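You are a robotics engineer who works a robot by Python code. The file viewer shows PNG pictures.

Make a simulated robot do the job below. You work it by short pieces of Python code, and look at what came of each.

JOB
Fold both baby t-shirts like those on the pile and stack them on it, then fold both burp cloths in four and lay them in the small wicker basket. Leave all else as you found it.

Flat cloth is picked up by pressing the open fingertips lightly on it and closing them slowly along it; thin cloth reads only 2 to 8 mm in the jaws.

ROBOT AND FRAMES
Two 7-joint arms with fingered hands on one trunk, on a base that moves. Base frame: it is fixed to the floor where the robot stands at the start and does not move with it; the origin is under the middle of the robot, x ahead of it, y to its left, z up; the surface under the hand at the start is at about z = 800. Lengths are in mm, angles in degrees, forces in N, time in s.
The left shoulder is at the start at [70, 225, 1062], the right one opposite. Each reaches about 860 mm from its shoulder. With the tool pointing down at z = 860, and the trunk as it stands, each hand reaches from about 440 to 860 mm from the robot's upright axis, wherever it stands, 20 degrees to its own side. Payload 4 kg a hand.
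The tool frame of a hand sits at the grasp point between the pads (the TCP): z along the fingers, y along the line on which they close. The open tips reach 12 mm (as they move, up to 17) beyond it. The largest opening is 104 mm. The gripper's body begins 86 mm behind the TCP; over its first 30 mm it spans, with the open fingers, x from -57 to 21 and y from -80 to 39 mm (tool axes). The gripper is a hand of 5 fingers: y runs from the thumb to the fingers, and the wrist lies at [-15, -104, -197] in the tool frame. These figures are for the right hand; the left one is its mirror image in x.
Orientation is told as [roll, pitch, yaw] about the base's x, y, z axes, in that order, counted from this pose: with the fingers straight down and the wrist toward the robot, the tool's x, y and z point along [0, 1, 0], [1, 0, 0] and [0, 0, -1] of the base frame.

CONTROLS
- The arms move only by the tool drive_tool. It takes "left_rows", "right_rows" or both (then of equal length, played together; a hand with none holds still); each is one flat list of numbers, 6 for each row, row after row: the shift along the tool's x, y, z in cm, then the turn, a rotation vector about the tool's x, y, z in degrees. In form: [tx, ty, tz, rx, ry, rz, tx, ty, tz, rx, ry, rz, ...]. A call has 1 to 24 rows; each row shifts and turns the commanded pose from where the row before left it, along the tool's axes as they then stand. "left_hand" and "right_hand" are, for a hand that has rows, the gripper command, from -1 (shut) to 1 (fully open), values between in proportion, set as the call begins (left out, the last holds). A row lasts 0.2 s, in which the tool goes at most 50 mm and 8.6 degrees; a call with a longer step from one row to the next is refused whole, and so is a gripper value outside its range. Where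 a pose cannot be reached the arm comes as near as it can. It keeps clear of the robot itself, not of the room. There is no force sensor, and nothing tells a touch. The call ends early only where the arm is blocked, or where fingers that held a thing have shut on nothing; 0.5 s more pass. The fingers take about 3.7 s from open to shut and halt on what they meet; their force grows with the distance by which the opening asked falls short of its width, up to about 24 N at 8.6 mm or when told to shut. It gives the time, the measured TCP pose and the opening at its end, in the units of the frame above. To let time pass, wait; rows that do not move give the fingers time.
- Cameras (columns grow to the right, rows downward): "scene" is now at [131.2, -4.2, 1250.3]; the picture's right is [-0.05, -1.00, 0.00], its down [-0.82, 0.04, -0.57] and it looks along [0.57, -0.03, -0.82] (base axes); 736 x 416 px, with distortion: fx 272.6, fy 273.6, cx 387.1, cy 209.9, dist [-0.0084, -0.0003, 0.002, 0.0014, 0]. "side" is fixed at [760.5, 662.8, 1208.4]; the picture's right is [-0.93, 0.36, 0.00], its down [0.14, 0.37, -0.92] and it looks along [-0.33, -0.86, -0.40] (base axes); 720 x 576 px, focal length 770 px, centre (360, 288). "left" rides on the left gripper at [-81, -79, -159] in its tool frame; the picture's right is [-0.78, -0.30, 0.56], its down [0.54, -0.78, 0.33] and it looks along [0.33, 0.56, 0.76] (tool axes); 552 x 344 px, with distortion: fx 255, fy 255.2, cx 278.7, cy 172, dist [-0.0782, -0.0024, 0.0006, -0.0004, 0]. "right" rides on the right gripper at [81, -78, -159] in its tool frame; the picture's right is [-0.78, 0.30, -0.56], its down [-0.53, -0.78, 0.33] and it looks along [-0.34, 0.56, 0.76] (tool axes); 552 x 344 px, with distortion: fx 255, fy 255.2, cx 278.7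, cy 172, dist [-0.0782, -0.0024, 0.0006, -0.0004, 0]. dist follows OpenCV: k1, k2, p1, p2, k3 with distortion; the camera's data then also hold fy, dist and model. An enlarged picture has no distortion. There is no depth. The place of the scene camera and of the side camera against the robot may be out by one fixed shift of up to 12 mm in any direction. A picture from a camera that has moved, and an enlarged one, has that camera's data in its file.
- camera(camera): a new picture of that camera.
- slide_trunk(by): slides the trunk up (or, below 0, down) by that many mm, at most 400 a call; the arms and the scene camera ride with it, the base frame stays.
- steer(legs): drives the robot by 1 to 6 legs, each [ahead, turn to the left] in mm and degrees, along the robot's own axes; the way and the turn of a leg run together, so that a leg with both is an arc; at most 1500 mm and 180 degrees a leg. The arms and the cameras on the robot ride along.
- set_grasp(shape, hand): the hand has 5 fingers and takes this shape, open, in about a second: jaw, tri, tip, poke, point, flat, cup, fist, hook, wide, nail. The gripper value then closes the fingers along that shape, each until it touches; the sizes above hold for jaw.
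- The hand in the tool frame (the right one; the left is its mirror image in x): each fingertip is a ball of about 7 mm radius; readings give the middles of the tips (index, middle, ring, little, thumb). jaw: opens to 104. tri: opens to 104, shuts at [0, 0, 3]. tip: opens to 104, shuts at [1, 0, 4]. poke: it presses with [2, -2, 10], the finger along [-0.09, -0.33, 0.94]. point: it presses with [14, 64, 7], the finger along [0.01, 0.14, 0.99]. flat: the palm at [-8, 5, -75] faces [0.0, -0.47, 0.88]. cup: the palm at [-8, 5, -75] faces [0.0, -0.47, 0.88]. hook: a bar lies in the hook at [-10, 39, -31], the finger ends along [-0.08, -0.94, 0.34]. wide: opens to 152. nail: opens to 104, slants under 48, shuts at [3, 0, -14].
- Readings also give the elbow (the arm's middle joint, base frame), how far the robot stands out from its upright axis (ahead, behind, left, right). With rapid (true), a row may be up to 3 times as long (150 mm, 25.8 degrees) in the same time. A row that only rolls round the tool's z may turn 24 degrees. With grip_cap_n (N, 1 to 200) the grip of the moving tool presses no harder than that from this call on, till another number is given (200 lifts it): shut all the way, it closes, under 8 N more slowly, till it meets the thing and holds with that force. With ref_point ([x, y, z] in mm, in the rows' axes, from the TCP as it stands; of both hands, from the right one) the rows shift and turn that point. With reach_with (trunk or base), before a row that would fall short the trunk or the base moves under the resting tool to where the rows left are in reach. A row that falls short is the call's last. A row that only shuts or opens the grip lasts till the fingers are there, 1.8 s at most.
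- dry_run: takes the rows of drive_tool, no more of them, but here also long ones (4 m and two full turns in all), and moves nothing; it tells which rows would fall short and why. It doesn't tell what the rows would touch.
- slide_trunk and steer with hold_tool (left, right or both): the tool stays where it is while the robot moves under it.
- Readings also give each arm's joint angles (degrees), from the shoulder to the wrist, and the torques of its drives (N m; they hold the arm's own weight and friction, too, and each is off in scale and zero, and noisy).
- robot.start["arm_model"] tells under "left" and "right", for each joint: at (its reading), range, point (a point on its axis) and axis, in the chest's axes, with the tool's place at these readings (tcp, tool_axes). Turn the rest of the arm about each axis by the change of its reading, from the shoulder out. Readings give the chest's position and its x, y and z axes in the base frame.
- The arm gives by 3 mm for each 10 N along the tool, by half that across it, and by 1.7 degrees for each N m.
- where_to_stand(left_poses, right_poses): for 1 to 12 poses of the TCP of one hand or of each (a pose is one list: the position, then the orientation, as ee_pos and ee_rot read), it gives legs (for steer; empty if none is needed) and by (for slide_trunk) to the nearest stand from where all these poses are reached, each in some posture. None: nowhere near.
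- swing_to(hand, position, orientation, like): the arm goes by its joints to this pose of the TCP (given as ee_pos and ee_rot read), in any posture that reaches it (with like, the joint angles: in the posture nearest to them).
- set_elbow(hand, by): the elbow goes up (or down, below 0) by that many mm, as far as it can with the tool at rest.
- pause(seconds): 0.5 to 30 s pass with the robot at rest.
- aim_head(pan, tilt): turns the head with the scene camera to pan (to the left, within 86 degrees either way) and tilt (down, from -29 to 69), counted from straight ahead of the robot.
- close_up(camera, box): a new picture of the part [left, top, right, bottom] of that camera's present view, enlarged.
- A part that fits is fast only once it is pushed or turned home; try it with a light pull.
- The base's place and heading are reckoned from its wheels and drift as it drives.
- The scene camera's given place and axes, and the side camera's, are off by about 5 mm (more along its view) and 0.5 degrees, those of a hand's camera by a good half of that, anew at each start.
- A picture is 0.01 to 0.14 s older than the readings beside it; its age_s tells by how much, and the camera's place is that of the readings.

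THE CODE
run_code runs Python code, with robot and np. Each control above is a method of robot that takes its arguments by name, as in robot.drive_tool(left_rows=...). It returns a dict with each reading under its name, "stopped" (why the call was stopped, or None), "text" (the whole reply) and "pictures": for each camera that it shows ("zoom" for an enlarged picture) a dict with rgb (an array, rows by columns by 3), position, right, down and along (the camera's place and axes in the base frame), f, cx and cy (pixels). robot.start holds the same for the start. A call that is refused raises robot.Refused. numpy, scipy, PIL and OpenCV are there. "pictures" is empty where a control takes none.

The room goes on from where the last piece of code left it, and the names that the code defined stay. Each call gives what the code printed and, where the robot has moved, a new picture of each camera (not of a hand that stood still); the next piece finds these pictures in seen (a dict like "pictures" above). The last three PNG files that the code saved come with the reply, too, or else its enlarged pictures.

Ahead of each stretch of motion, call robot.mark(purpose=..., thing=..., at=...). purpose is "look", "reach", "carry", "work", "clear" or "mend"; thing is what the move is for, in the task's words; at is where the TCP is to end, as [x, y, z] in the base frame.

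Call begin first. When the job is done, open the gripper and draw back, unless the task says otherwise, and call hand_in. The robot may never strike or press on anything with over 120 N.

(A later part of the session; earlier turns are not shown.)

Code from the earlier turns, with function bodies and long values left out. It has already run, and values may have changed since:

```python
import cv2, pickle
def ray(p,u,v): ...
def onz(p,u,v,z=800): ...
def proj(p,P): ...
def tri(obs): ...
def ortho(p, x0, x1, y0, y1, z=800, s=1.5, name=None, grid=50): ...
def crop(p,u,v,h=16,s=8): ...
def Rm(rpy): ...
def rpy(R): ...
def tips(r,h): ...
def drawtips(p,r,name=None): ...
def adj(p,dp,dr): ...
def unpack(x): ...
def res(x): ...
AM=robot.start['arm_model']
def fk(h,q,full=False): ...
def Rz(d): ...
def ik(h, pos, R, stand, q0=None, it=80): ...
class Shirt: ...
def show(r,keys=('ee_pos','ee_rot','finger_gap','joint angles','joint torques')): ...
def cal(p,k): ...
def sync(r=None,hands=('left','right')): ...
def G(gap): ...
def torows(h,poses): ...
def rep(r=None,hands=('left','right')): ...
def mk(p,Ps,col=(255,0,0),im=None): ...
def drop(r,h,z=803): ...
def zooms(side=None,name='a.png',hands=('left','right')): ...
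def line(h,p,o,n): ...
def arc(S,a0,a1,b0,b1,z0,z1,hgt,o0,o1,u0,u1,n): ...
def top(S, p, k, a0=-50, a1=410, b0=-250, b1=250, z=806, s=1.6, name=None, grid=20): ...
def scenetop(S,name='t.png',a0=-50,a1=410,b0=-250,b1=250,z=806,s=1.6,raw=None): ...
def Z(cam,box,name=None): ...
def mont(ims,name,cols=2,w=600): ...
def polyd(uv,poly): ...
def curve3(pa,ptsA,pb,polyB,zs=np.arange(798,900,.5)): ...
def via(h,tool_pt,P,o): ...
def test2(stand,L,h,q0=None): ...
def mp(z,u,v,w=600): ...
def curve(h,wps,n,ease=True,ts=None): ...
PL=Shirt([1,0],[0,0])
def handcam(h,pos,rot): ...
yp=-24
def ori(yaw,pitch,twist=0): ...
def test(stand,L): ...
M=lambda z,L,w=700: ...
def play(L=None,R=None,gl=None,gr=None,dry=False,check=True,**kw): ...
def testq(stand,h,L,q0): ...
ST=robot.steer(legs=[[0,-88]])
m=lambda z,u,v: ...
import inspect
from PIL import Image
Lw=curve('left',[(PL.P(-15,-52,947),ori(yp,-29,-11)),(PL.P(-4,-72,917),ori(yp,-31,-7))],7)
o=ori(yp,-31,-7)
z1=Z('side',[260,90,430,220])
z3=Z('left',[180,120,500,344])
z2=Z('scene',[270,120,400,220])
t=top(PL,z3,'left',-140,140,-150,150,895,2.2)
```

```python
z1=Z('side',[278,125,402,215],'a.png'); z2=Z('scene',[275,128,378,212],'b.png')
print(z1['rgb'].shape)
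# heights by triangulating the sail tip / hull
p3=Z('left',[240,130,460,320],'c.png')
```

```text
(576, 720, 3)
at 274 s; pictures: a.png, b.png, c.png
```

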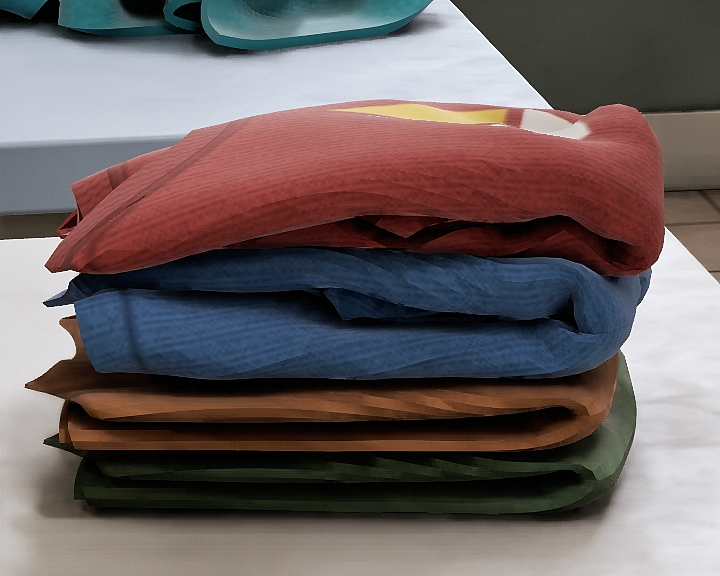

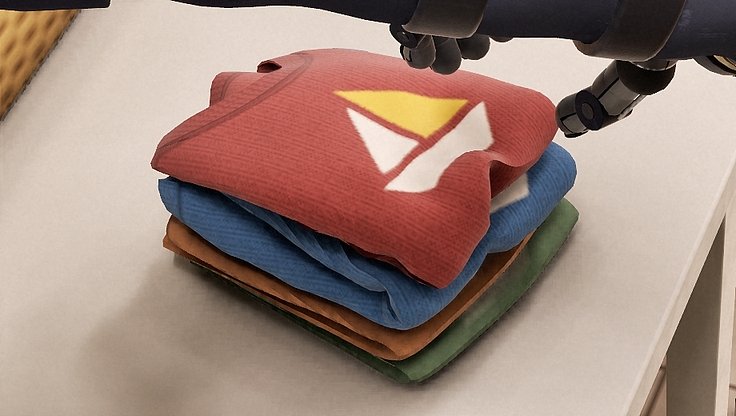

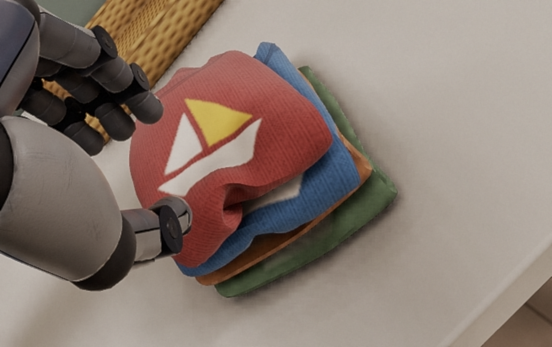

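```python
a=cal(z1,'side'); b=cal(z2,'scene'); c=cal(p3,'left')
def T(*l):
    r=tri(list(l)); P=r[0] if isinstance(r,tuple) else r
    print(np.round(P,0), np.round(PL.ab(P),0), r[1] if isinstance(r,tuple) else '')
T((a,315,108),(b,333,92),(c,184,99))
T((b,468,101),(c,253,117))
T((b,384,189),(c,159,191))
T((b,484,102),(c,261,118))
T((a,46,267),(b,151,166))
T((a,650,272),(b,443,288))
T((a,44,302),(b,159,180))
T((a,25,386),(b,163,243))
T((b,557,125),(c,333,142))
T((b,575,175),(c,358,185))
T((b,578,215),(c,397,195))
T((b,412,382),(c,222,296))
```

```text
[ 325. -617.  901.] [-3. 16.] [7.2, 7.0, 4.6]
[ 252. -622.  899.] [-36. -48.] [0.6, 0.6]
[ 273. -549.  910.] [ 39. -59.] [1.2, 1.2]
[ 244. -622.  899.] [-40. -55.] [0.1, 0.1]
[ 419. -600.  863.] [51. 96.] [5.6, 5.6]
[ 252. -537.  863.] [ 41. -82.] [3.1, 3.1]
[ 419. -602.  851.] [50. 96.] [5.9, 5.9]
[ 425. -588.  825.] [65. 96.] [12.3, 12.3]
[ 211. -633.  876.] [-63. -81.] [1.5, 1.5]
[ 201. -622.  853.] [-57. -94.] [2.4, 2.4]
[ 205. -638.  807.] [-70. -85.] [1.7, 1.7]
[ 267. -513.  813.] [ 69. -79.] [1.0, 1.0]
at 274 s; pictures: none, as the robot has not moved
```

```python
am=robot.start['arm_model']['left']
print([ (j['range']) for j in am['joints']] if 'joints' in am else am)
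of=ori(yp-10,-28,0)
n=Rm(of)@np.array([0,-.47,.88]); print(n)
cp=np.array([8,5,-75])+np.array([0,.88,.47])*35
p0=via('left',cp,PL.P(3,-28,965),of); p1=via('left',cp,PL.P(3,-28,893),of)
print(p0,p1)
print(play(L=curve('left',[p0,p1],8),dry=True))
testq((65,-9,-78.2,1157),'left',[p0,p1],ST['left_joints'] if 'left_joints' in ST else [98.8,-2.1,-107.8,85.2,55.4,-114.6,124.7])
print([k for k in ST])
```

```text
{'at': [88.1, 43.18, -58.5, 102.43, 63.75, -97.97, 49.68], 'range': [[-66.0, 170.0], [-23.0, 147.0], [-147.0, 147.0], [2.0, 144.0], [-164.0, 164.0], [-115.0, 115.0], [-172.0, 172.0]], 'point': [[69.8, 155.0, 0.1], [69.8, 225.0, 0.1], [142.0, 292.8, -2.3], [322.3, 438.4, 2.2], [381.7, 374.3, 53.2], [472.2, 215.2, 157.8], [505.3, 215.2, 113.9]], 'axis': [[0.0, -1.0, 0.0], [0.0329, 0.0, 0.9995], [-0.7288, -0.6843, 0.024], [0.3293, -0.3811, -0.8639], [-0.4294, 0.7544, -0.4965], [-0.6086, -0.6479, -0.4582], [-0.6013, -0.0002, 0.799]], 'slides': [False, False, False, False, False, False, False], 'tcp': [576.6, 200.2, -39.5], 'tool_axes': [[-0.0009, 1.0, -0.0004], [1.0, 0.0009, -0.0006], [-0.0006, -0.0004, -1.0]]}
[-0.00153405  0.00103473 -0.99764552]
(array([ 278.42887143, -598.64188352,  896.49633649]), [np.float64(-3.1805546814635168e-15), np.float64(-28.0), np.float64(-34.00000000000001)]) (array([ 278.42887143, -598.64188352,  824.49633649]), [np.float64(-3.1805546814635168e-15), np.float64(-28.0), np.float64(-34.00000000000001)])
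every row is in reach
left fingertips at the last pose, as now bent (base frame): [[294.0, -616.0, 832.0], [303.0, -602.0, 833.0], [312.0, -587.0, 835.0], [317.0, -573.0, 848.0], [261.0, -587.0, 810.0]]
(65, -9, -78.2, 1157) 11(j6) | 10(j6) [  77.    6. -110.   78.   27. -105.  125.]
['stopped', 'text', 'clock', 'left_ee_pos', 'left_ee_rot', 'left_finger_gap', 'left_shape', 'left_fingertips', 'left_joint angles', 'left_joint torques', 'left_elbow', 'right_ee_pos', 'right_ee_rot', 'right_finger_gap', 'right_shape', 'right_fingertips', 'right_joint angles', 'right_joint torques', 'right_elbow', "left joints allow a turn about the tool's z of", 'trunk travel left (down, up)', 'robot x, y, heading', 'stands out', 'chest position', 'chest axes', 'head pan, tilt', 'pictures']
at 274 s; pictures: scene, side
```

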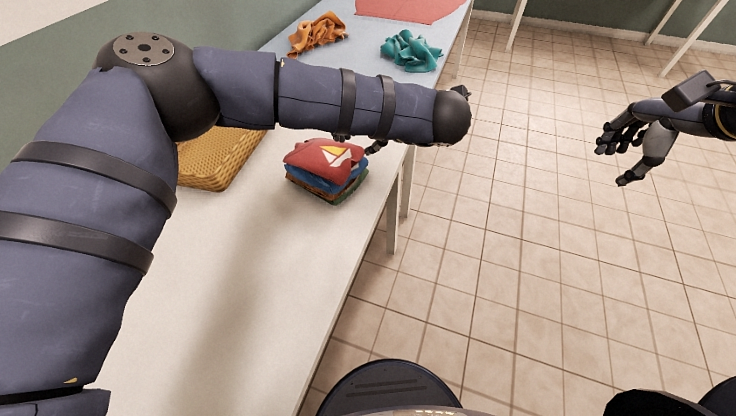

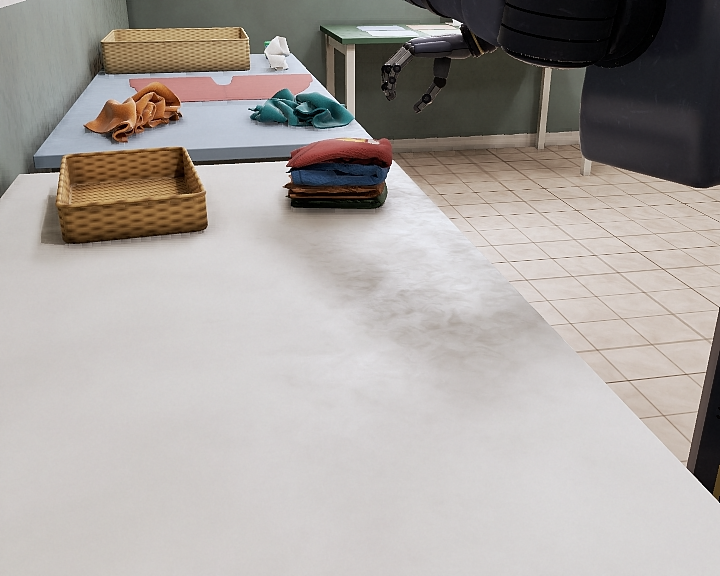

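```python
robot.mark(purpose='work',thing='red t-shirt on the pile',at=[float(v) for v in p1[0]])
ST=robot.set_grasp(shape='flat',hand='left')
print(ST['left_fingertips'],ST['left_finger_gap'],ST['left_shape'])
tp=np.array(ST['left_fingertips'],float)
print((tp-np.array([8,5,-75]))@np.array([0,-.47,.88]))
z1=Z('side',[260,0,560,220],'a.png')
```

```text
[[-11.1, 93.6, -22.2], [11.2, 99.3, -11.9], [31.7, 90.7, -17.5], [54.3, 71.2, -31.1], [-43.4, 54.4, -46.0]] 96.1 flat
[ 4.822 11.207 10.321  7.518  2.302]
at 275 s; pictures: scene, left, side, a.png
```

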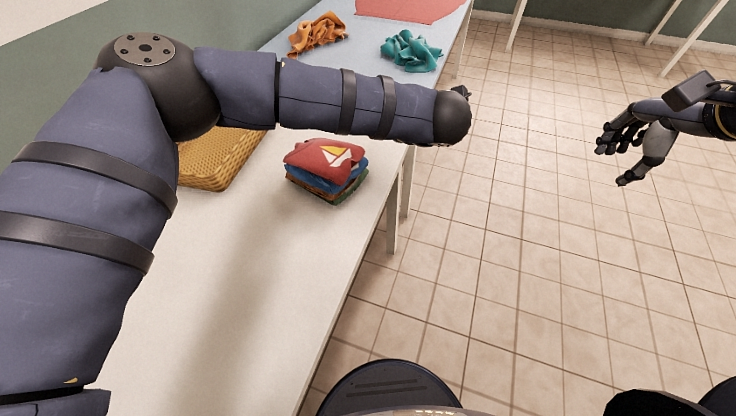

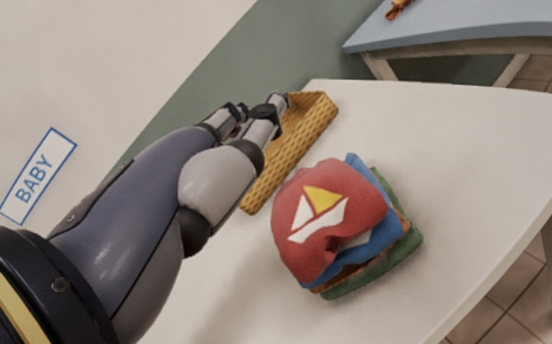

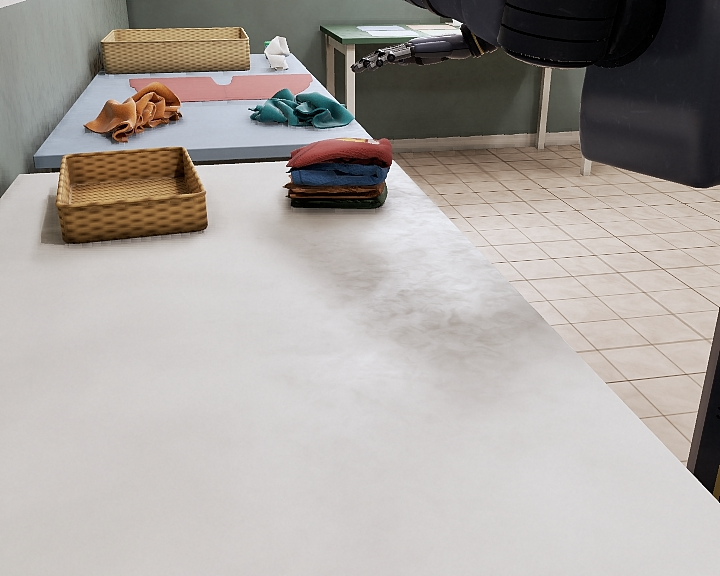

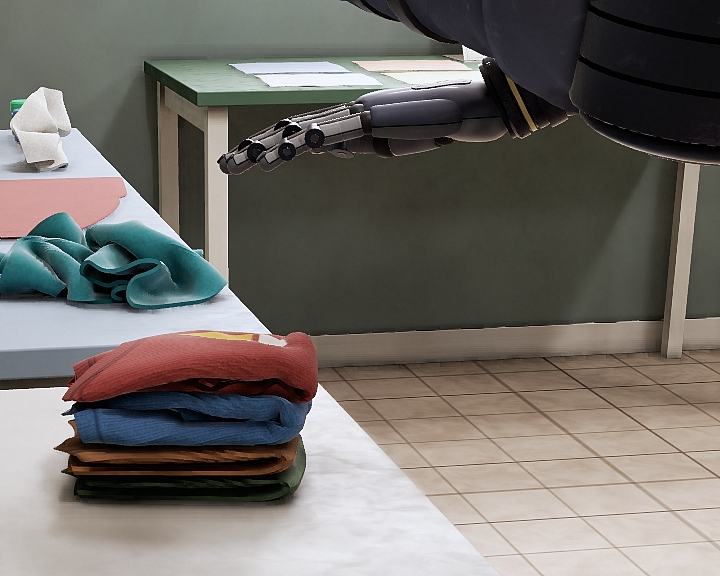

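```python
of=ori(yp-8,-33,0)
cp=np.array([8,5,-75])+np.array([0,.88,.47])*45
p0=via('left',cp,PL.P(5,-27,955),of); p1=via('left',cp,PL.P(5,-27,912),of); p2=via('left',cp,PL.P(5,-27,895),of)
Lw=curve('left',[p0,p1,p2],10)
play(L=Lw); rep(hands=['left'])
print(np.array(ST['left_fingertips'])@Rm(of).T+np.array(ST['left_ee_pos']))
z1=Z('side',[260,90,460,220],'a.png')
```

```text
t 277.7 stopped None chest [65.0, -9.1, 1156.5]
left [276.3, -595.4, 825.1] [0.0, -32.9, -31.8] err [-0.7 -0.  -0.4] gap 96.1
   tips [[-12.0, 95.7, -24.8], [11.3, 106.6, -20.3], [33.2, 96.8, -24.2], [54.9, 76.1, -35.8], [-41.2, 56.9, -46.9]] low z [890.9 893.  891.  889.5 888.4]
   q [83.8, -1.4, -124.5, 74.9, 39.4, -103.4, 135.3] tau [17.87, -1.52, 4.5, -0.6, -0.9, -0.63, 0.08]
[[ 326.55133847 -640.95066214  898.02098574]
 [ 348.72935722 -627.33416955  900.18353366]
 [ 351.56317355 -603.28092748  898.11688633]
 [ 342.9820898  -572.33069989  896.5714369 ]
 [ 273.27430625 -642.09148693  895.42361073]]
at 278 s; pictures: scene, left, side, a.png
```

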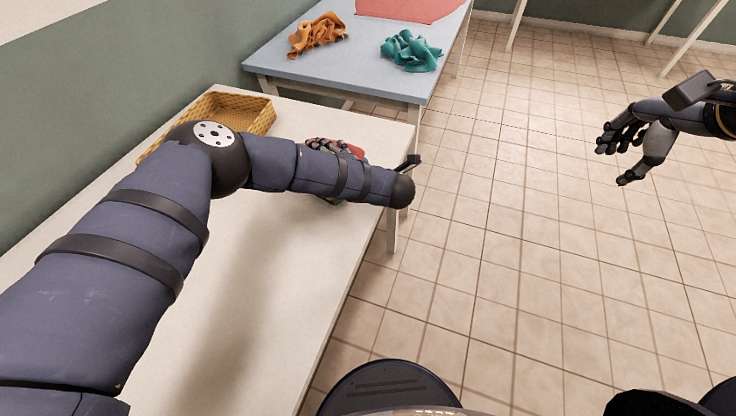

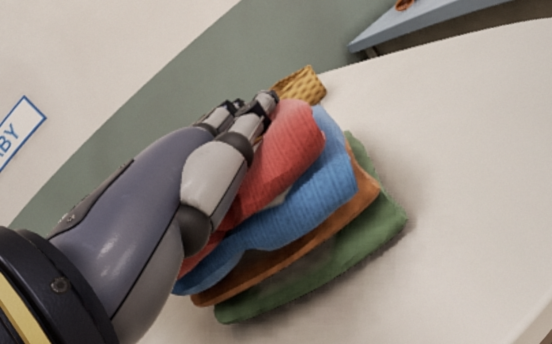

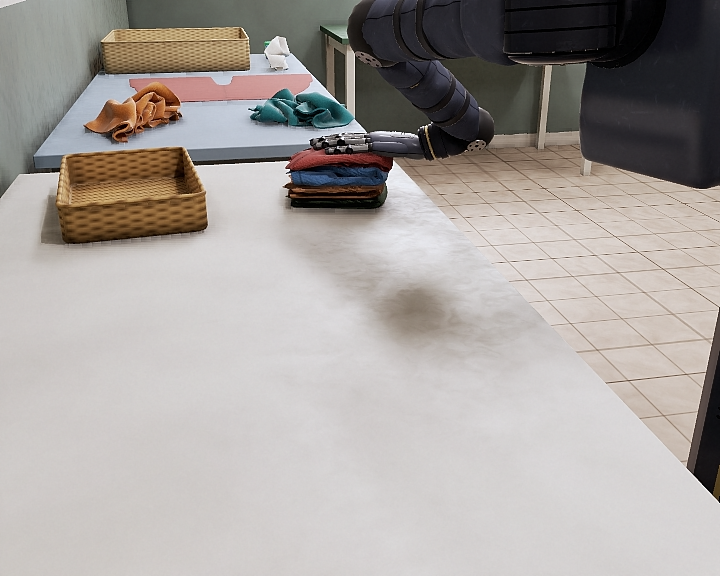

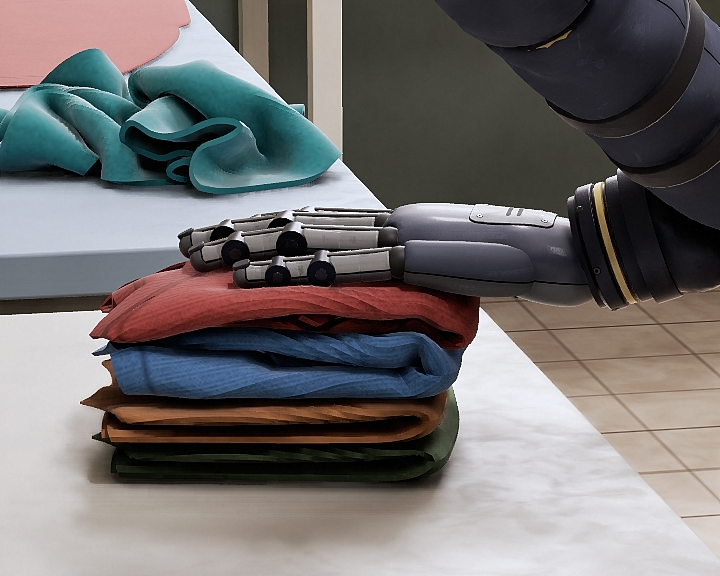

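```python
p3=via('left',cp,PL.P(5,-27,886),of)
play(L=line('left',p3[0],of,3)); rep(hands=['left'])
robot.mark(purpose='clear',thing='pile of t-shirts',at=[230,-520,960])
play(L=curve('left',[(p3[0]+np.array([0,0,45]),of),(np.array([230,-520,960]),ori(-45,-18,0))],7)); rep(hands=['left'])
z1=Z('side',[278,125,402,215]); z2=Z('scene',[275,128,378,212])
mont([z1,z2],'m.png',2,700)
Image.fromarray(robot.start['pictures']['scene']['rgb']).resize((1472,832),Image.BICUBIC).save('a.png')
```

```text
t 279.0 stopped None chest [65.0, -8.9, 1157.5]
left [275.8, -595.1, 817.3] [0.0, -33.0, -31.8] err [-1.2  0.3  0.8] gap 96.1
   tips [[-12.0, 95.7, -24.8], [11.3, 106.6, -20.3], [33.2, 96.8, -24.2], [54.7, 74.2, -33.4], [-38.8, 57.0, -47.2]] low z [883.2 885.4 883.3 878.7 880.9]
   q [81.2, -0.8, -122.4, 73.7, 36.1, -104.1, 134.1] tau [17.27, -1.74, 4.67, -0.39, -0.59, -0.54, 0.05]
t 281.4 stopped None chest [65.0, -9.3, 1156.5]
left [228.9, -519.9, 959.9] [0.0, -17.9, -45.0] err [-1.1  0.1 -0.1] gap 96.1
   tips [[-12.0, 95.7, -24.8], [11.3, 106.6, -20.3], [33.2, 96.8, -24.2], [55.1, 76.4, -35.7], [-41.1, 56.3, -46.5]] low z [1005.9 1005.  1005.7 1010.4 1014.5]
   q [100.2, 12.3, -107.7, 108.7, 51.8, -107.2, 127.5] tau [16.7, -0.74, 6.58, -0.94, -0.83, -0.66, -0.03]
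at 281 s; pictures: scene, left, side, m.png, a.png
```

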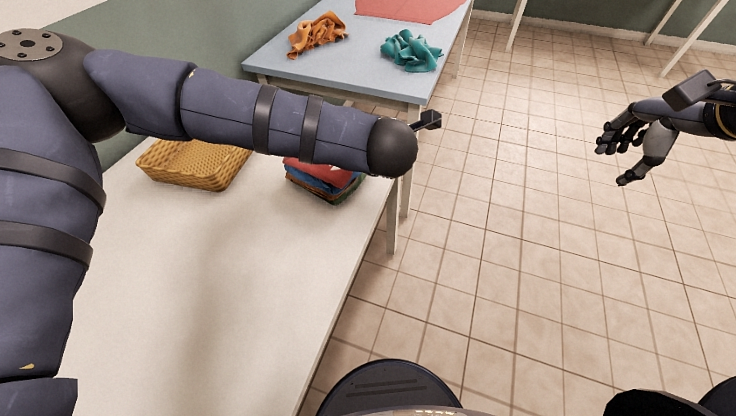

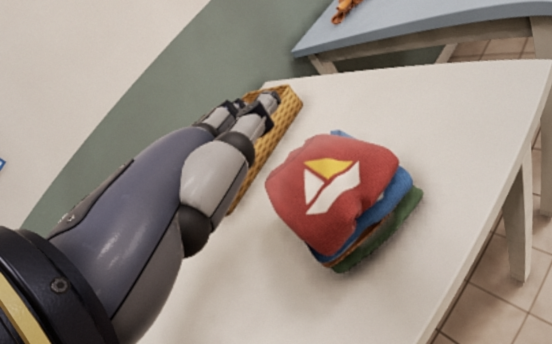

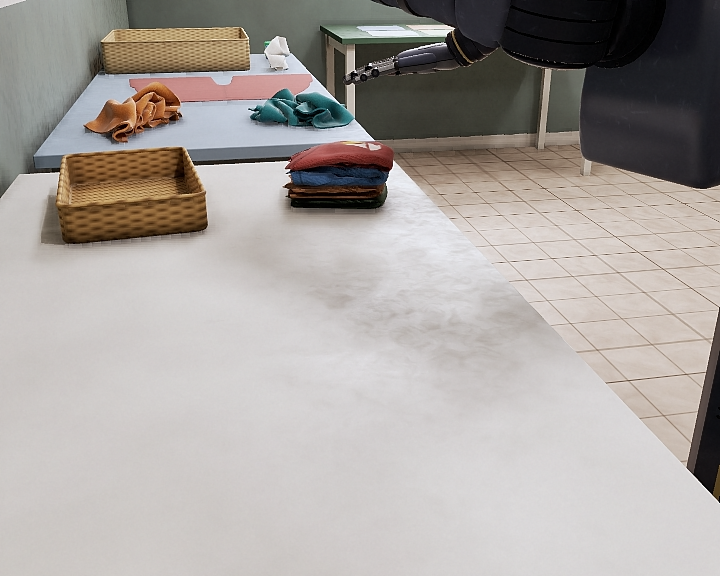

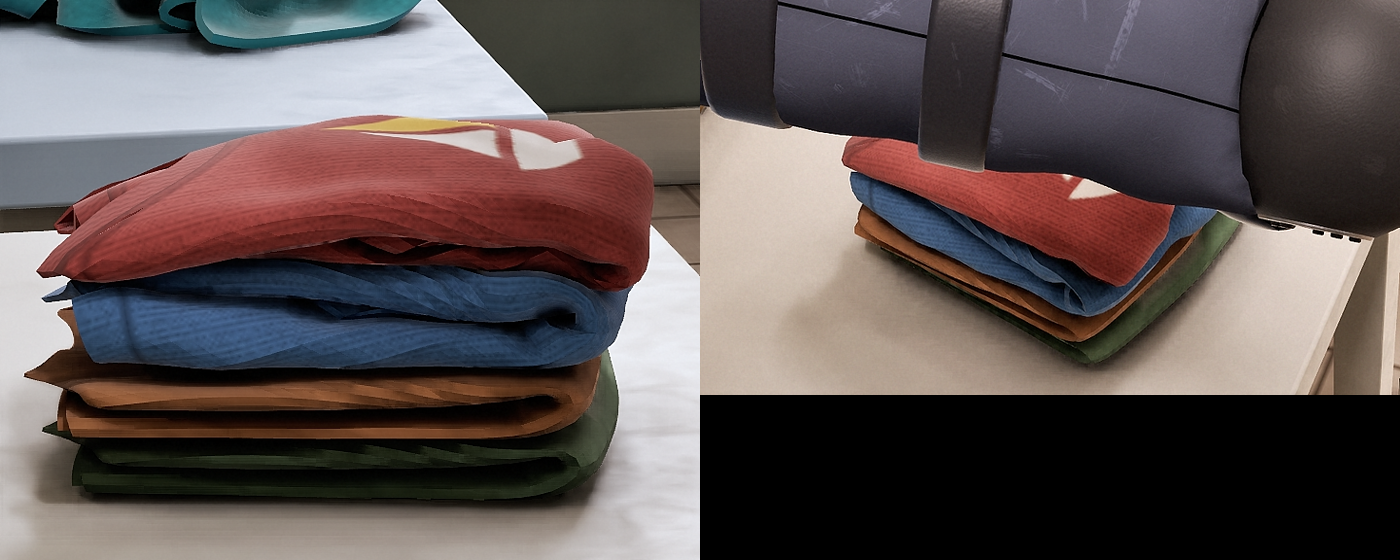

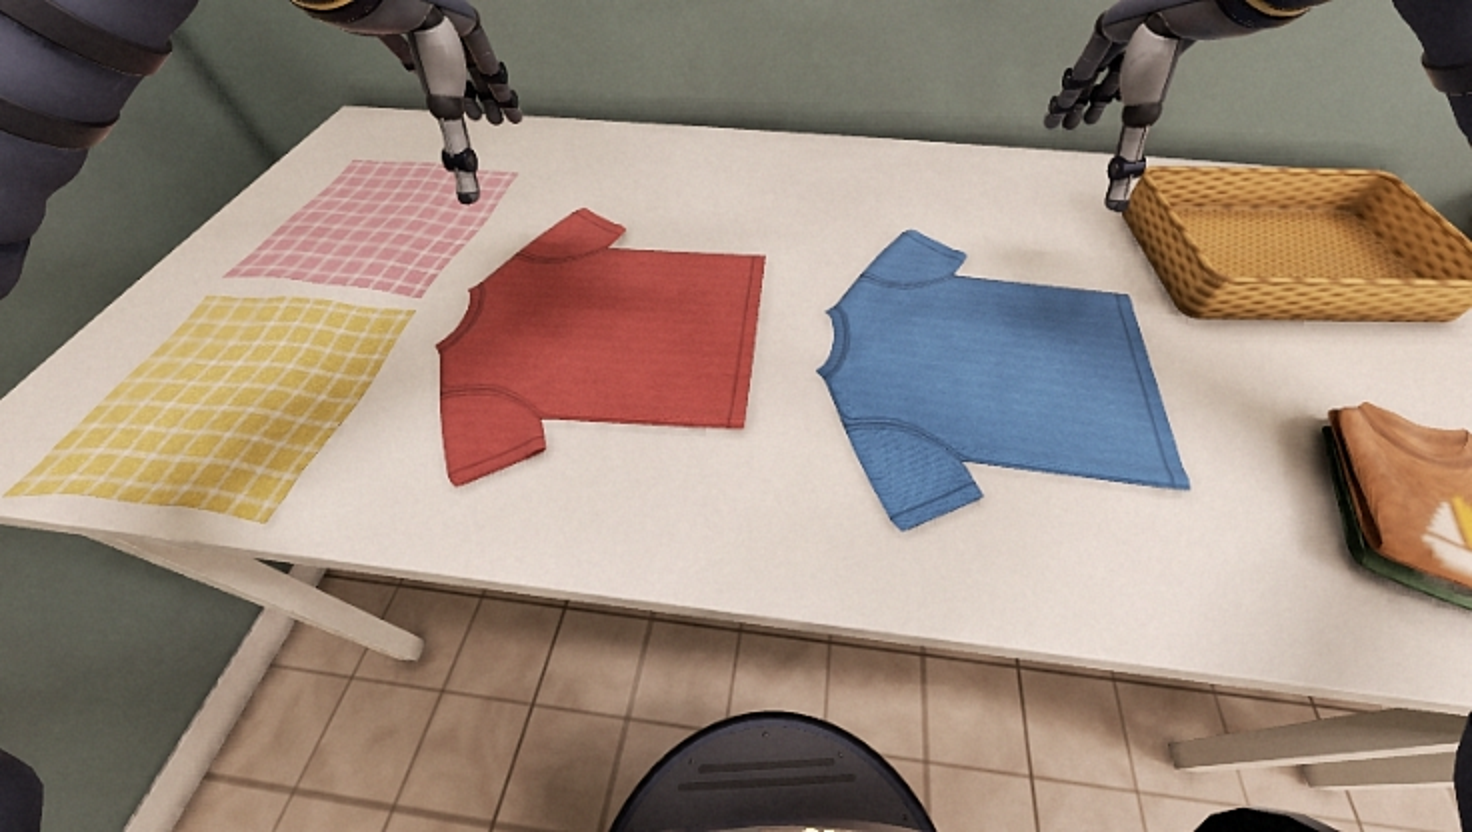

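```python
ps=cal(robot.start['pictures']['scene'],'scene')
for nm,(u,v,z) in dict(w1=(325,572,0),w2=(275,650,0),w3=(165,832,0),w4=(215,765,0),leg=(415,658,0),leg2=(392,657,0),tbl=(342,106,800),tbl2=(0,398,800),tf=(0,519,800),tf2=(700,605,800),tf3=(1400,690,800),tb=(1100,153,800),
   y1=(5,495,803),y2=(268,522,803),y3=(415,311,803),y4=(205,296,803),p1=(223,276,803),p2=(420,297,803),p3=(518,172,803),p4=(354,160,803)).items():
    print(nm,np.round(onz(ps,u/2,v/2,z),0))
print(ST['stands out'],ST['robot x, y, heading'],ST['left_elbow'],ST['right_elbow'],ST['trunk travel left (down, up)'])
print(robot.start['stands out'] if 'stands out' in robot.start else robot.start.keys())
```

```text
w1 [ 634. 1035.    0.]
w2 [ 462. 1071.    0.]
w3 [ 145. 1128.    0.]
w4 [ 249. 1090.    0.]
leg [432. 756.   0.]
leg2 [436. 807.   0.]
tbl [1161.  700.  800.]
tbl2 [527. 806. 800.]
tf [382. 694. 800.]
tf2 [276.  45. 800.]
tf3 [ 188. -484.  800.]
tb [ 940. -552.  800.]
y1 [405. 704. 803.]
y2 [366. 436. 803.]
y3 [632. 393. 803.]
y4 [673. 663. 803.]
p1 [710. 661. 803.]
p2 [656. 395. 803.]
p3 [925. 339. 803.]
p4 [975. 602. 803.]
[620.0, 270.0, 340.0, 620.0] [65.2, -6.9, -78.1] [417.0, -336.0, 1209.0] [-464.0, -191.0, 1148.0] [-652.0, 288.0]
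[650.0, 270.0, 520.0, 560.0]
at 281 s; pictures: none, as the robot has not moved
```

```python
def allpics():
    out={}
    def walk(n,o,d):
        if isinstance(o,dict):
            if 'rgb' in o and 'position' in o: out[n]=o
            elif d<3:
                for k,v in list(o.items()): walk(n+'.'+str(k),v,d+1)
        elif isinstance(o,(list,tuple)) and d<2 and len(o)<20:
            for k,v in enumerate(o): walk(n+'.'+str(k),v,d+1)
    for n,o in list(globals().items()):
        if not n.startswith('_'): walk(n,o,0)
    walk('start',robot.start,0)
    return out
AP=allpics(); print(len(AP))
pts=np.array([[-35,494,0],[-250,500,0],[-35,750,0],[-250,750,0],[150,500,0]],float)
for n,p in AP.items():
    d=pts-np.array(p['position']); zc=d@np.array(p['along'])
    u=p['cx']+p['f']*(d@np.array(p['right']))/zc; v=p['cy']+p['f']*(d@np.array(p['down']))/zc
    ok=(zc>0)&(u>0)&(u<p['rgb'].shape[1])&(v>0)&(v<p['rgb'].shape[0])
    if ok.any(): print(n,ok.astype(int),np.round(p['position']),np.round(p['along'],2),round(p['f']))
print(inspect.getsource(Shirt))
```

```text
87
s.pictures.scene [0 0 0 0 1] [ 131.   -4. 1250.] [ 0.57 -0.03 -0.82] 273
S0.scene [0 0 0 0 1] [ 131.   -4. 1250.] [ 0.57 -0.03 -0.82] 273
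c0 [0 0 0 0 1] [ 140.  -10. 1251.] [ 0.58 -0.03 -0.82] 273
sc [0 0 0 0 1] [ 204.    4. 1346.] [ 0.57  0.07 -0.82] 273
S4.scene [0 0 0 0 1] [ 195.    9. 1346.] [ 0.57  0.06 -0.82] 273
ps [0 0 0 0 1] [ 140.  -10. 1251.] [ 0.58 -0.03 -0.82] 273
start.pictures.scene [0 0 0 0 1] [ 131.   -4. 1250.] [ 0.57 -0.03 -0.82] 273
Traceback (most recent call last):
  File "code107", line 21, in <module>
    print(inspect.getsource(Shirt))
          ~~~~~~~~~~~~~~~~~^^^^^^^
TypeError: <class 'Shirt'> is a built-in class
at 281 s; pictures: none, as the robot has not moved
```

```python
robot.mark(purpose='look',thing='floor on the way to the burp cloths',at=[229,-520,960])
ST=robot.aim_head(pan=86,tilt=55)
p=robot.camera(camera='scene')['pictures']['scene']
im=cv2.resize(p['rgb'],(1472,832),interpolation=cv2.INTER_CUBIC)
th=np.linspace(0,2*np.pi,40)
for c in ([-35,494],):
    P=np.c_[c[0]+280*np.cos(th),c[1]+280*np.sin(th),0*th]
    uv=proj(cal(p,'scene'),P)
    for u,v in uv: cv2.circle(im,(int(2*u),int(2*v)),3,(0,255,0),-1)
Image.fromarray(im).save('a.png')
```

```text
at 283 s; pictures: scene, side, a.png
```

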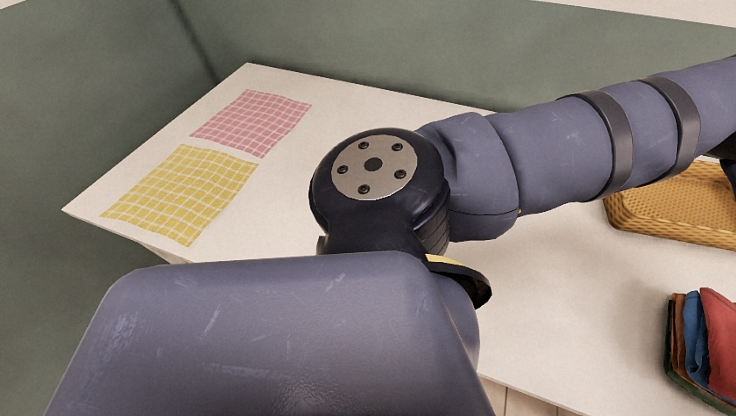

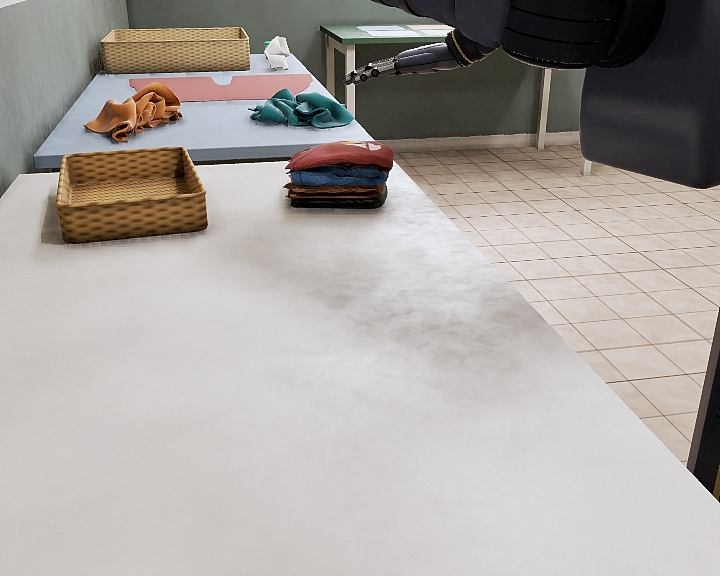

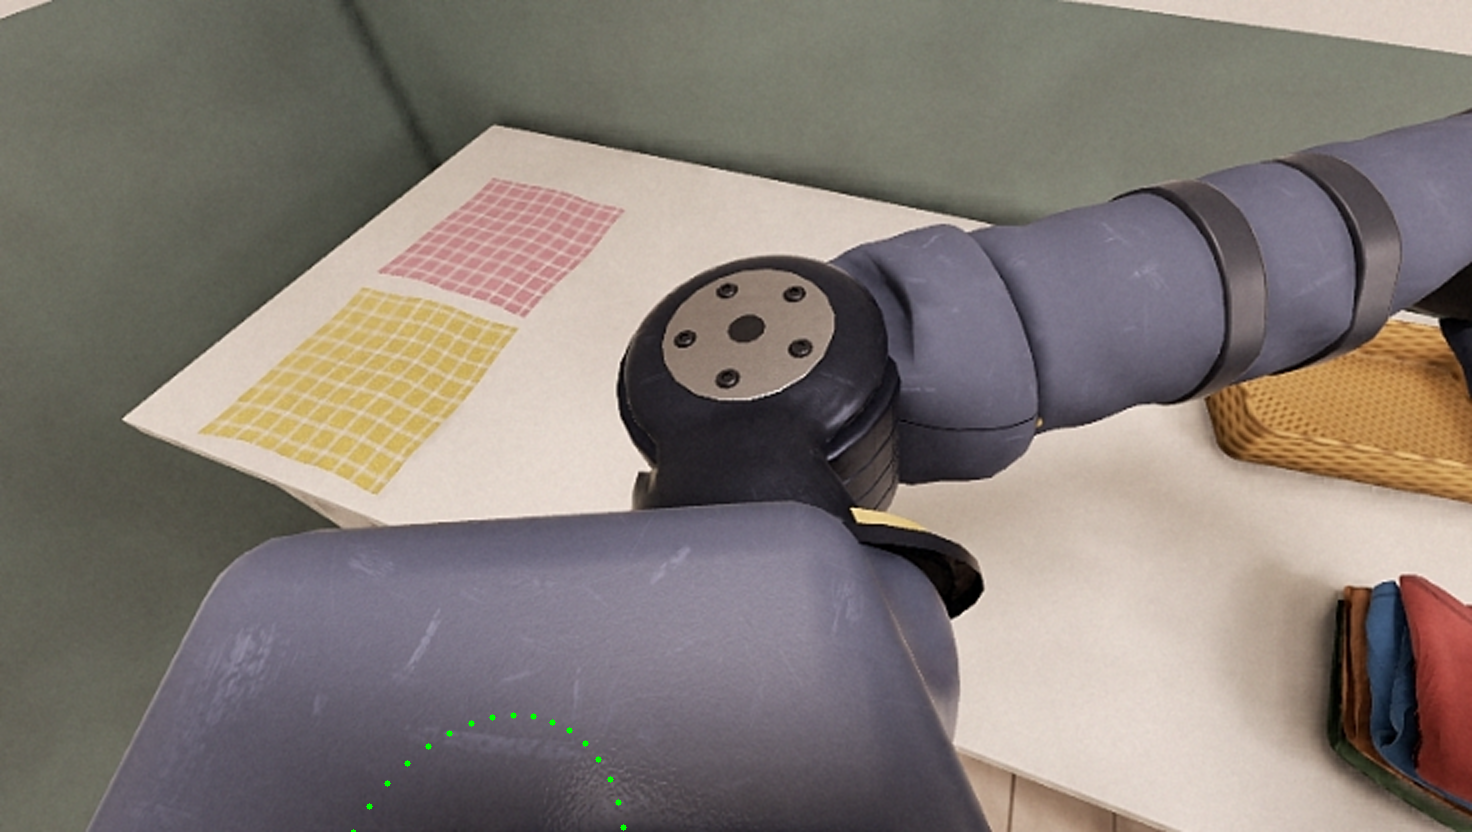

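```python
TF=Shirt(np.array([98.48,-17.365]),np.array([-98.48,17.365])); print(TF.H,TF.a,TF.b,TF.yaw)
def stand(d,l,rel=0,z=1157): P=TF.P(l,d,0); return (round(P[0]),round(P[1]),-10+rel,z)
def f1(h,dfar,dnear):
    a=632+(112 if h=='left' else -112)
    return [(TF.P(a,dfar-10,811),ori(-10,0,0)),(TF.P(a,(dfar+dnear)/2,915),ori(-10,-12,0)),(TF.P(a,dnear+25,818),ori(-10,-24,0))]
for cz in (1157,1100):
  for d in (-110,-170):
    for h in('left','right'): testq(stand(d,505,0,cz),h,f1(h,551,280),AM[h]['at'])
  for d in (110,150):
    for h in('left','right'): testq(stand(d,505,0,cz),h,f1(h,854,580),AM[h]['at'])
print('fold2')
f2r=lambda dd:[(TF.P(757,dd,811),ori(80,0,0)),(TF.P(632,dd,915),ori(80,-12,0)),(TF.P(522,dd,822),ori(80,-24,0)),(TF.P(622,dd,812),ori(80,14,0)),(TF.P(560,dd,1000),ori(80,0,0))]
f2l=lambda dd:[(TF.P(507,dd,811),ori(-100,0,0)),(TF.P(632,dd,915),ori(-100,-12,0)),(TF.P(742,dd,822),ori(-100,-24,0)),(TF.P(642,dd,812),ori(-100,14,0)),(TF.P(700,dd,1000),ori(-100,0,0))]
for d in (110,150):
    testq(stand(d,505),'right',f2r(647),AM['right']['at']); testq(stand(d,505),'left',f2l(647),AM['left']['at'])
for d in (-170,-110,-50):
    testq(stand(d,505),'right',f2r(347),AM['right']['at']); testq(stand(d,505),'left',f2l(347),AM['left']['at'])
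print(ik('left',*[f2l(347)[2][0],Rm(f2l(347)[2][1])],stand(-110,505))[3])
```

```text
[0. 0.] [0.17365127 0.98480721] [ 0.98480721 -0.17365127] -10.00017996416214
(-21, 516, -10, 1157) 56(j6) | 17(j4) | 6(j4) [ 26.  71. -74. 138. -22. -67.  94.]
(-21, 516, -10, 1157) 31(j2) | 26(j5) | 9(j3) [  96.   -9. -138.  122. -151.   99.  -29.]
(-80, 527, -10, 1157) 56(j2) | 30(j4) | 14(j4) [ 32.  66. -71. 130. -13. -62.  88.]
(-80, 527, -10, 1157) 24(j2) | 27(j5) | 9(j5) [  95.   -2. -136.  115. -155.   90.  -38.]
(196, 478, -10, 1157) 52(j2) | 34(j4) | 17(j4) [ 34.  64. -70. 127. -10. -60.  87.]
(196, 478, -10, 1157) 19(j2) | 27(j5) | 8(j5) [  95.   -0. -135.  112. -156.   87.  -41.]
(235, 471, -10, 1157) 59(j6) | 26(j4) | 11(j4) [ 30.  68. -72. 133. -16. -63.  90.]
(235, 471, -10, 1157) 26(j2) | 26(j5) | 10(j5) [  96.   -4. -136.  117. -154.   93.  -35.]
(-21, 516, -10, 1100) 50(j6) | 15(j4) | !29 1(j4) [ 36.  76. -76. 143. -12. -70.  90.]
(-21, 516, -10, 1100) 33(j2) | 31(j4) | 15(j2) [ 106.   -8. -132.  128. -143.   97.  -30.]
(-80, 527, -10, 1100) 54(j6) | 28(j4) | 7(j4) [ 42.  70. -72. 137.  -3. -66.  85.]
(-80, 527, -10, 1100) 26(j2) | 33(j5) | 15(j5) [ 104.    0. -131.  121. -149.   90.  -41.]
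(196, 478, -10, 1100) 54(j2) | 33(j4) | 10(j4) [ 43.  68. -71. 134.  -0. -65.  83.]
(196, 478, -10, 1100) 22(j2) | 34(j5) | 13(j5) [ 103.    2. -130.  118. -151.   87.  -44.]
(235, 471, -10, 1100) 53(j6) | 24(j4) | 4(j4) [ 40.  72. -73. 140.  -5. -67.  87.]
(235, 471, -10, 1100) 29(j2) | 33(j5) | 16(j3) [ 104.   -3. -131.  123. -148.   92.  -37.]
fold2
(196, 478, -10, 1157) !252 1(j2) | !168 1(j7) | !269 1(j7) | !153 1(j7) | !138 1(j7) [  77.   13.  -62.   78.  -90.   79. -171.]
(196, 478, -10, 1157) 46(j2) | 43(j6) | 34(j6) | 39(j6) | 31(j6) [ 76.  48. -61.  88. 109. -84. -51.]
(235, 471, -10, 1157) !157 1(j7) | !136 1(j7) | !246 1(j7) | !114 1(j7) | !110 1(j7) [  77.   17.  -64.   90.  -90.   77. -171.]
(235, 471, -10, 1157) 50(j2) | 46(j4) | 38(j6) | 40(j6) | 32(j6) [ 72.  53. -59.  98. 109. -83. -46.]
(-80, 527, -10, 1157) !189 1(j7) | !152 1(j7) | !257 1(j7) | !133 1(j7) | !124 1(j7) [  77.   15.  -63.   84.  -90.   78. -171.]
(-80, 527, -10, 1157) 48(j2) | 45(j6) | 36(j6) | 40(j6) | 31(j6) [ 74.  50. -60.  93. 109. -84. -49.]
(-21, 516, -10, 1157) !108 1(j7) | !102 1(j7) | !225 1(j7) | !79 1(j7) | !84 1(j7) [  77.   21.  -67.  100.  -90.   74. -171.]
(-21, 516, -10, 1157) 45(j4) | 37(j4) | 42(j5) | 40(j4) | 34(j6) [ 69.  58. -56. 107. 109. -81. -42.]
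(38, 506, -10, 1157) !37 1(j7) | !37 1(j7) | !196 1(j7) | !24 1(j7) | !44 1(j7) [  82.   25.  -74.  113.  -90.   68. -171.]
(38, 506, -10, 1157) 32(j4) | 24(j4) | 36(j5) | 27(j4) | 24(j4) [ 65.  65. -52. 120. 111. -78. -37.]
[ 238.22740803  974.19675765 1000.56400744]
at 283 s; pictures: none, as the robot has not moved
```

```python
print(AM['right']['at'],AM['right']['range'])
rng=np.random.default_rng(0)
def multi(h,p,o,st,n=25):
    rg=np.array(AM[h]['range']); out=[]
    for k in range(n):
        q,e,m,el=ik(h,p,Rm(o),st,rg[:,0]+rng.random(7)*(rg[:,1]-rg[:,0]))
        if e<2: out.append((m.min(),q.round(0),el.round(0)))
    out.sort(key=lambda t:-t[0]); return out
for st,dd in ((stand(150,505),647),(stand(-110,505),347)):
    o=multi('right',*f2r(dd)[0],st)
    for t in o[:8]: print(round(t[0]),t[1],t[2])
    if o: testq(st,'right',f2r(dd),o[0][1])
    print()
# right-hand turn from yaw -10 to +80 by continuation
for st in (stand(150,505),stand(150,505,20),stand(150,505,35)):
    testq(st,'right',[(TF.P(700,647,850),ori(y,0,0)) for y in (-10,10,30,50,65,80)],AM['right']['at'])
```

```text
[80.57, 53.73, -47.61, 108.09, -113.7, 99.52, -137.62] [[-66.0, 170.0], [-23.0, 147.0], [-147.0, 147.0], [2.0, 144.0], [-164.0, 164.0], [-115.0, 115.0], [-172.0, 172.0]]
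8 [  77.  -15. -100.   50.  104.  -44.  -34.] [ 582.  287. 1081.]
6 [ 59. -17. -66.  50.  67. -62. -36.] [ 551.  303. 1005.]
5 [  85.  -18. -117.   50.  -51.   36.  139.] [ 587.  300. 1123.]
3 [ 54. -20. -55.  50.  56. -67. -39.] [536. 319. 987.]
(235, 471, -10, 1157) 8(j2) | 39(j2) | 54(j2) | 25(j2) | 43(j2) [ 81.  20. -71.  91.  95. -72. -22.]

11 [  60.  -12.  -75.   62. -111.   59.  156.] [ 298.  321. 1002.]
9 [  55.  -14.  -67.   62. -119.   64.  153.] [284. 332. 982.]
9 [  54.  -14.  -67.   62. -120.   64.  153.] [283. 333. 980.]
9 [  54.  -14.  -66.   62. -120.   65.  153.] [282. 334. 979.]
9 [  54.  -14.  -66.   62. -120.   65.  153.] [282. 334. 979.]
3 [  96.  -20. -131.   62.  -33.   23.  138.] [ 330.  357. 1174.]
2 [  96.  -21. -132.   62.  -29.   23.  136.] [ 329.  360. 1177.]
(-21, 516, -10, 1157) 10(j2) | 17(j7) | 46(j7) | 15(j7) | 8(j7) [  66.   15.  -52.  100. -100.   87.  164.]

(235, 471, -10, 1157) 8(j2) | 14(j2) | 19(j2) | 20(j2) | !20 1(j7) | !127 1(j7) [  75.   -3.  -87.   65.  -90.   53. -171.]
(235, 471, 10, 1157) 30(j6) | 32(j5) | 30(j5) | 39(j5) | 22(j7) | !54 1(j7) [  86.   26. -104.   91.  -90.   38. -171.]
(235, 471, 25, 1157) 25(j6) | 27(j5) | 24(j5) | 29(j4) | 29(j7) | !4 1(j7) [  97.   46. -119.  106.  -97.   29. -171.]
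at 283 s; pictures: none, as the robot has not moved
```

```python
for st in (stand(-160,505,0),stand(-160,540,0),stand(-160,490,10),stand(-180,500,12)):
    for h in('left','right'): testq(st,h,f1(h,551,280),AM[h]['at'])
    print('  elbow l',[round(TF.ab(ik('left',p,Rm(o),st)[3])[0]) for p,o in f1('left',551,280)])
for st in (stand(130,505,0),stand(130,490,10),stand(140,500,5)):
    for h in('left','right'): testq(st,h,f1(h,854,580),AM[h]['at'])
    testq(st,'left',f2l(647),AM['left']['at'])
    print('  elbow l',[round(TF.ab(ik('left',p,Rm(o),st)[3])[0]) for p,o in f1('left',854,580)+f2l(647)])
print('S3')
for st in (stand(-50,330,45),stand(-20,300,55),stand(-80,380,45),stand(0,250,60),stand(-60,350,60)):
    testq(st,'right',f2r(347),[97,46,-119,106,-97,29,-171])
```

```text
(-70, 525, -10, 1157) 58(j2) | 27(j4) | 12(j4) [ 31.  67. -71. 132. -14. -63.  89.]
(-70, 525, -10, 1157) 25(j2) | 26(j5) | 9(j5) [  96.   -3. -136.  116. -155.   91.  -37.]
  elbow l [904, 1001, 1026]
(-64, 560, -10, 1157) 55(j2) | 27(j4) | 12(j4) [ 34.  60. -75. 132. -14. -70.  88.]
(-64, 560, -10, 1157) 31(j2) | 24(j5) | 5(j5) [  96.    2. -139.  120. -159.   91.  -35.]
  elbow l [922, 1018, 1043]
(-72, 510, 0, 1157) 42(j2) | 36(j4) | 19(j4) [ 37.  57. -72. 125.  -8. -58.  79.]
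(-72, 510, 0, 1157) 33(j5) | 25(j5) | 8(j3) [  96.    2. -139.  121. -152.   97.  -30.]
  elbow l [863, 978, 1006]
(-90, 524, 2, 1157) 32(j2) | 43(j4) | 23(j4) [ 42.  51. -75. 121.  -6. -58.  77.]
(-90, 524, 2, 1157) 34(j5) | 24(j5) | 8(j3) [  96.    8. -139.  121. -155.   95.  -33.]
  elbow l [834, 971, 1003]
(216, 475, -10, 1157) 56(j2) | 30(j4) | 14(j4) [ 32.  66. -71. 130. -13. -62.  88.]
(216, 475, -10, 1157) 23(j2) | 27(j5) | 9(j5) [  95.   -2. -136.  115. -155.   90.  -38.]
(216, 475, -10, 1157) 48(j2) | 45(j6) | 36(j6) | 40(j6) | 31(j6) [ 74.  50. -60.  93. 109. -84. -49.]
  elbow l [894, 997, 1025, 855, 953, 967, 919, 974]
(213, 460, 0, 1157) 39(j2) | 39(j4) | 20(j4) [ 39.  55. -73. 124.  -7. -57.  78.]
(213, 460, 0, 1157) 35(j5) | 25(j5) | 9(j3) [  96.    3. -138.  120. -153.   95.  -32.]
(213, 460, 0, 1157) 36(j2) | 40(j6) | 31(j6) | 40(j6) | 30(j6) [ 80.  36. -66.  82. 109. -85. -55.]
  elbow l [848, 973, 1004, 827, 922, 931, 891, 947]
(225, 468, -5, 1157) 49(j2) | 32(j4) | 15(j4) [ 34.  61. -72. 129. -11. -61.  84.]
(225, 468, -5, 1157) 33(j2) | 25(j5) | 9(j3) [  96.   -1. -138.  119. -153.   94.  -33.]
(225, 468, -5, 1157) 43(j2) | 44(j6) | 35(j6) | 40(j6) | 31(j6) [ 76.  44. -63.  90. 109. -84. -50.]
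  elbow l [884, 991, 1019, 849, 945, 958, 913, 968]
S3
(8, 334, 35, 1157) 30(j7) | 22(j4) | 11(j5) | 23(j7) | 15(j4) [  98.   57.  -91.  129. -101.   59. -148.]
(32, 299, 45, 1157) 37(j3) | 15(j4) | 6(j5) | 28(j7) | 8(j4) [  89.   63.  -80.  136. -107.   68. -139.]
(-13, 388, 35, 1157) 28(j7) | 18(j4) | 15(j5) | 19(j7) | 13(j4) [  98.   69.  -91.  131.  -96.   58. -159.]
(43, 246, 50, 1157) 38(j3) | 18(j4) | 2(j5) | 31(j7) | 11(j4) [  89.   60.  -80.  133. -110.   70. -133.]
(2, 355, 50, 1157) 36(j5) | 8(j4) | !104 1(j3) | 24(j4) | 3(j4) [ 100.   87.  -90.  141.  -99.   62. -152.]
at 283 s; pictures: none, as the robot has not moved
```

```python
for st in (stand(-170,440,10),):
    for h in('left','right'): testq(st,h,f1(h,551,280),AM[h]['at'])
robot.mark(purpose='reach',thing='yellow burp cloth',at=[440,520,960])
ST=robot.aim_head(pan=8,tilt=56)
ST=robot.steer(legs=[[-500,13],[0,65]]); sync(); rep()
print(ST['robot x, y, heading'],TF.ab(np.array(ST['chest position'])),ST['stands out'],ST['left_elbow'],ST['right_elbow'])
```

```text
(-91, 463, 0, 1157) 43(j2) | 40(j4) | 22(j4) [ 35.  62. -67. 122.  -5. -48.  77.]
(-91, 463, 0, 1157) 30(j2) | 29(j5) | 13(j3) [  95.   -3. -134.  112. -148.   94.  -35.]
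t 291.4 stopped None chest [-100.5, 479.4, 1156.6]
left [429.8, 561.4, 960.1] [0.0, -18.0, 36.1] err [0. 0. 0.] gap 96.1
   tips [[-12.0, 95.7, -24.8], [11.3, 106.6, -20.3], [33.2, 96.8, -24.2], [55.1, 76.4, -35.7], [-41.1, 56.3, -46.5]] low z [1006.3 1005.3 1006.  1010.7 1014.7]
   q [100.2, 12.3, -107.7, 108.6, 51.8, -107.3, 127.4] tau [17.08, -0.7, 6.11, -0.83, -0.87, -0.62, 0.01]
right [331.8, 123.5, 1040.1] [0.1, 0.0, -4.4] err [0. 0. 0.] gap 49.8
   tips [[5.5, 31.2, 4.1], [-10.9, 32.4, 3.6], [-26.9, 32.3, 0.3], [-43.0, 34.8, -12.3], [-0.6, -33.0, 3.0]] low z [1029.  1029.5 1032.8 1045.3 1030.1]
   q [127.0, 94.3, -107.5, 132.4, -105.2, 80.1, -134.1] tau [6.29, -7.77, 6.97, -1.45, -0.52, -0.49, -0.05]
[-98.3, 477.7, 2.8] [ 454.66462259 -182.22154364] [620.0, 270.0, 340.0, 620.0] [277.0, 776.0, 1208.0] [-4.0, -72.0, 1148.0]
at 291 s; pictures: scene, right, left, side
```

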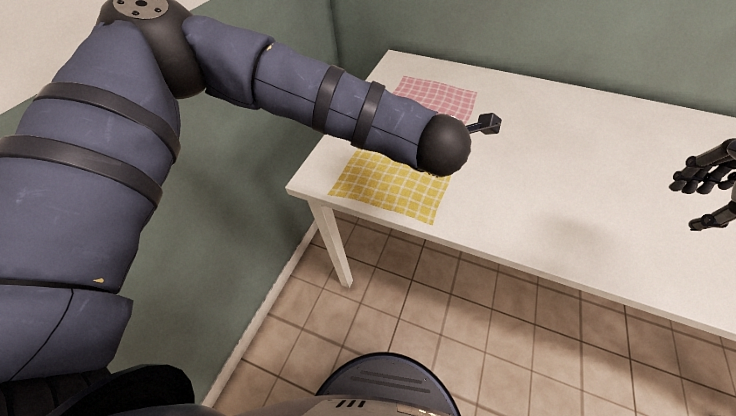

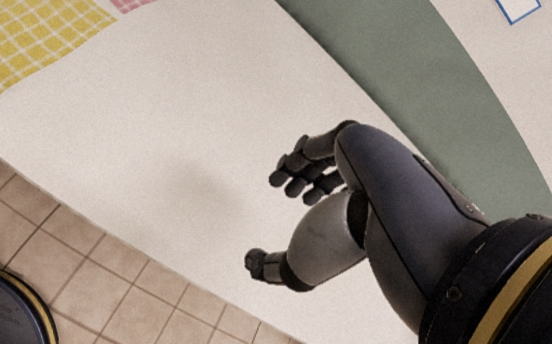

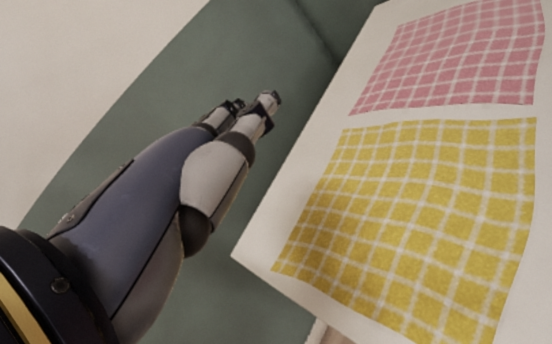

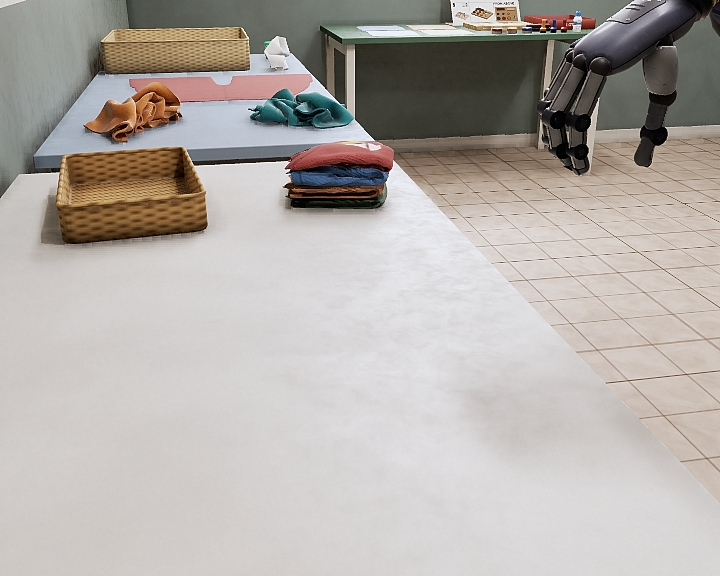

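```python
zs=Z('scene',[280,60,500,240])
pl=seen['left']; pr=seen['right']
t1=top(TF,zs,'scene',440,900,220,900,803,1.3); t2=top(TF,pl,'left',440,900,220,900,803,1.3)
Image.fromarray(np.hstack([t1,t2])).save('t.png')
Image.fromarray(zs['rgb']).save('a.png')
Image.fromarray(cv2.resize(pl['rgb'],None,fx=2.5,fy=2.5,interpolation=cv2.INTER_CUBIC)).save('b.png')
```

```text
at 291 s; pictures: t.png, a.png, b.png
```

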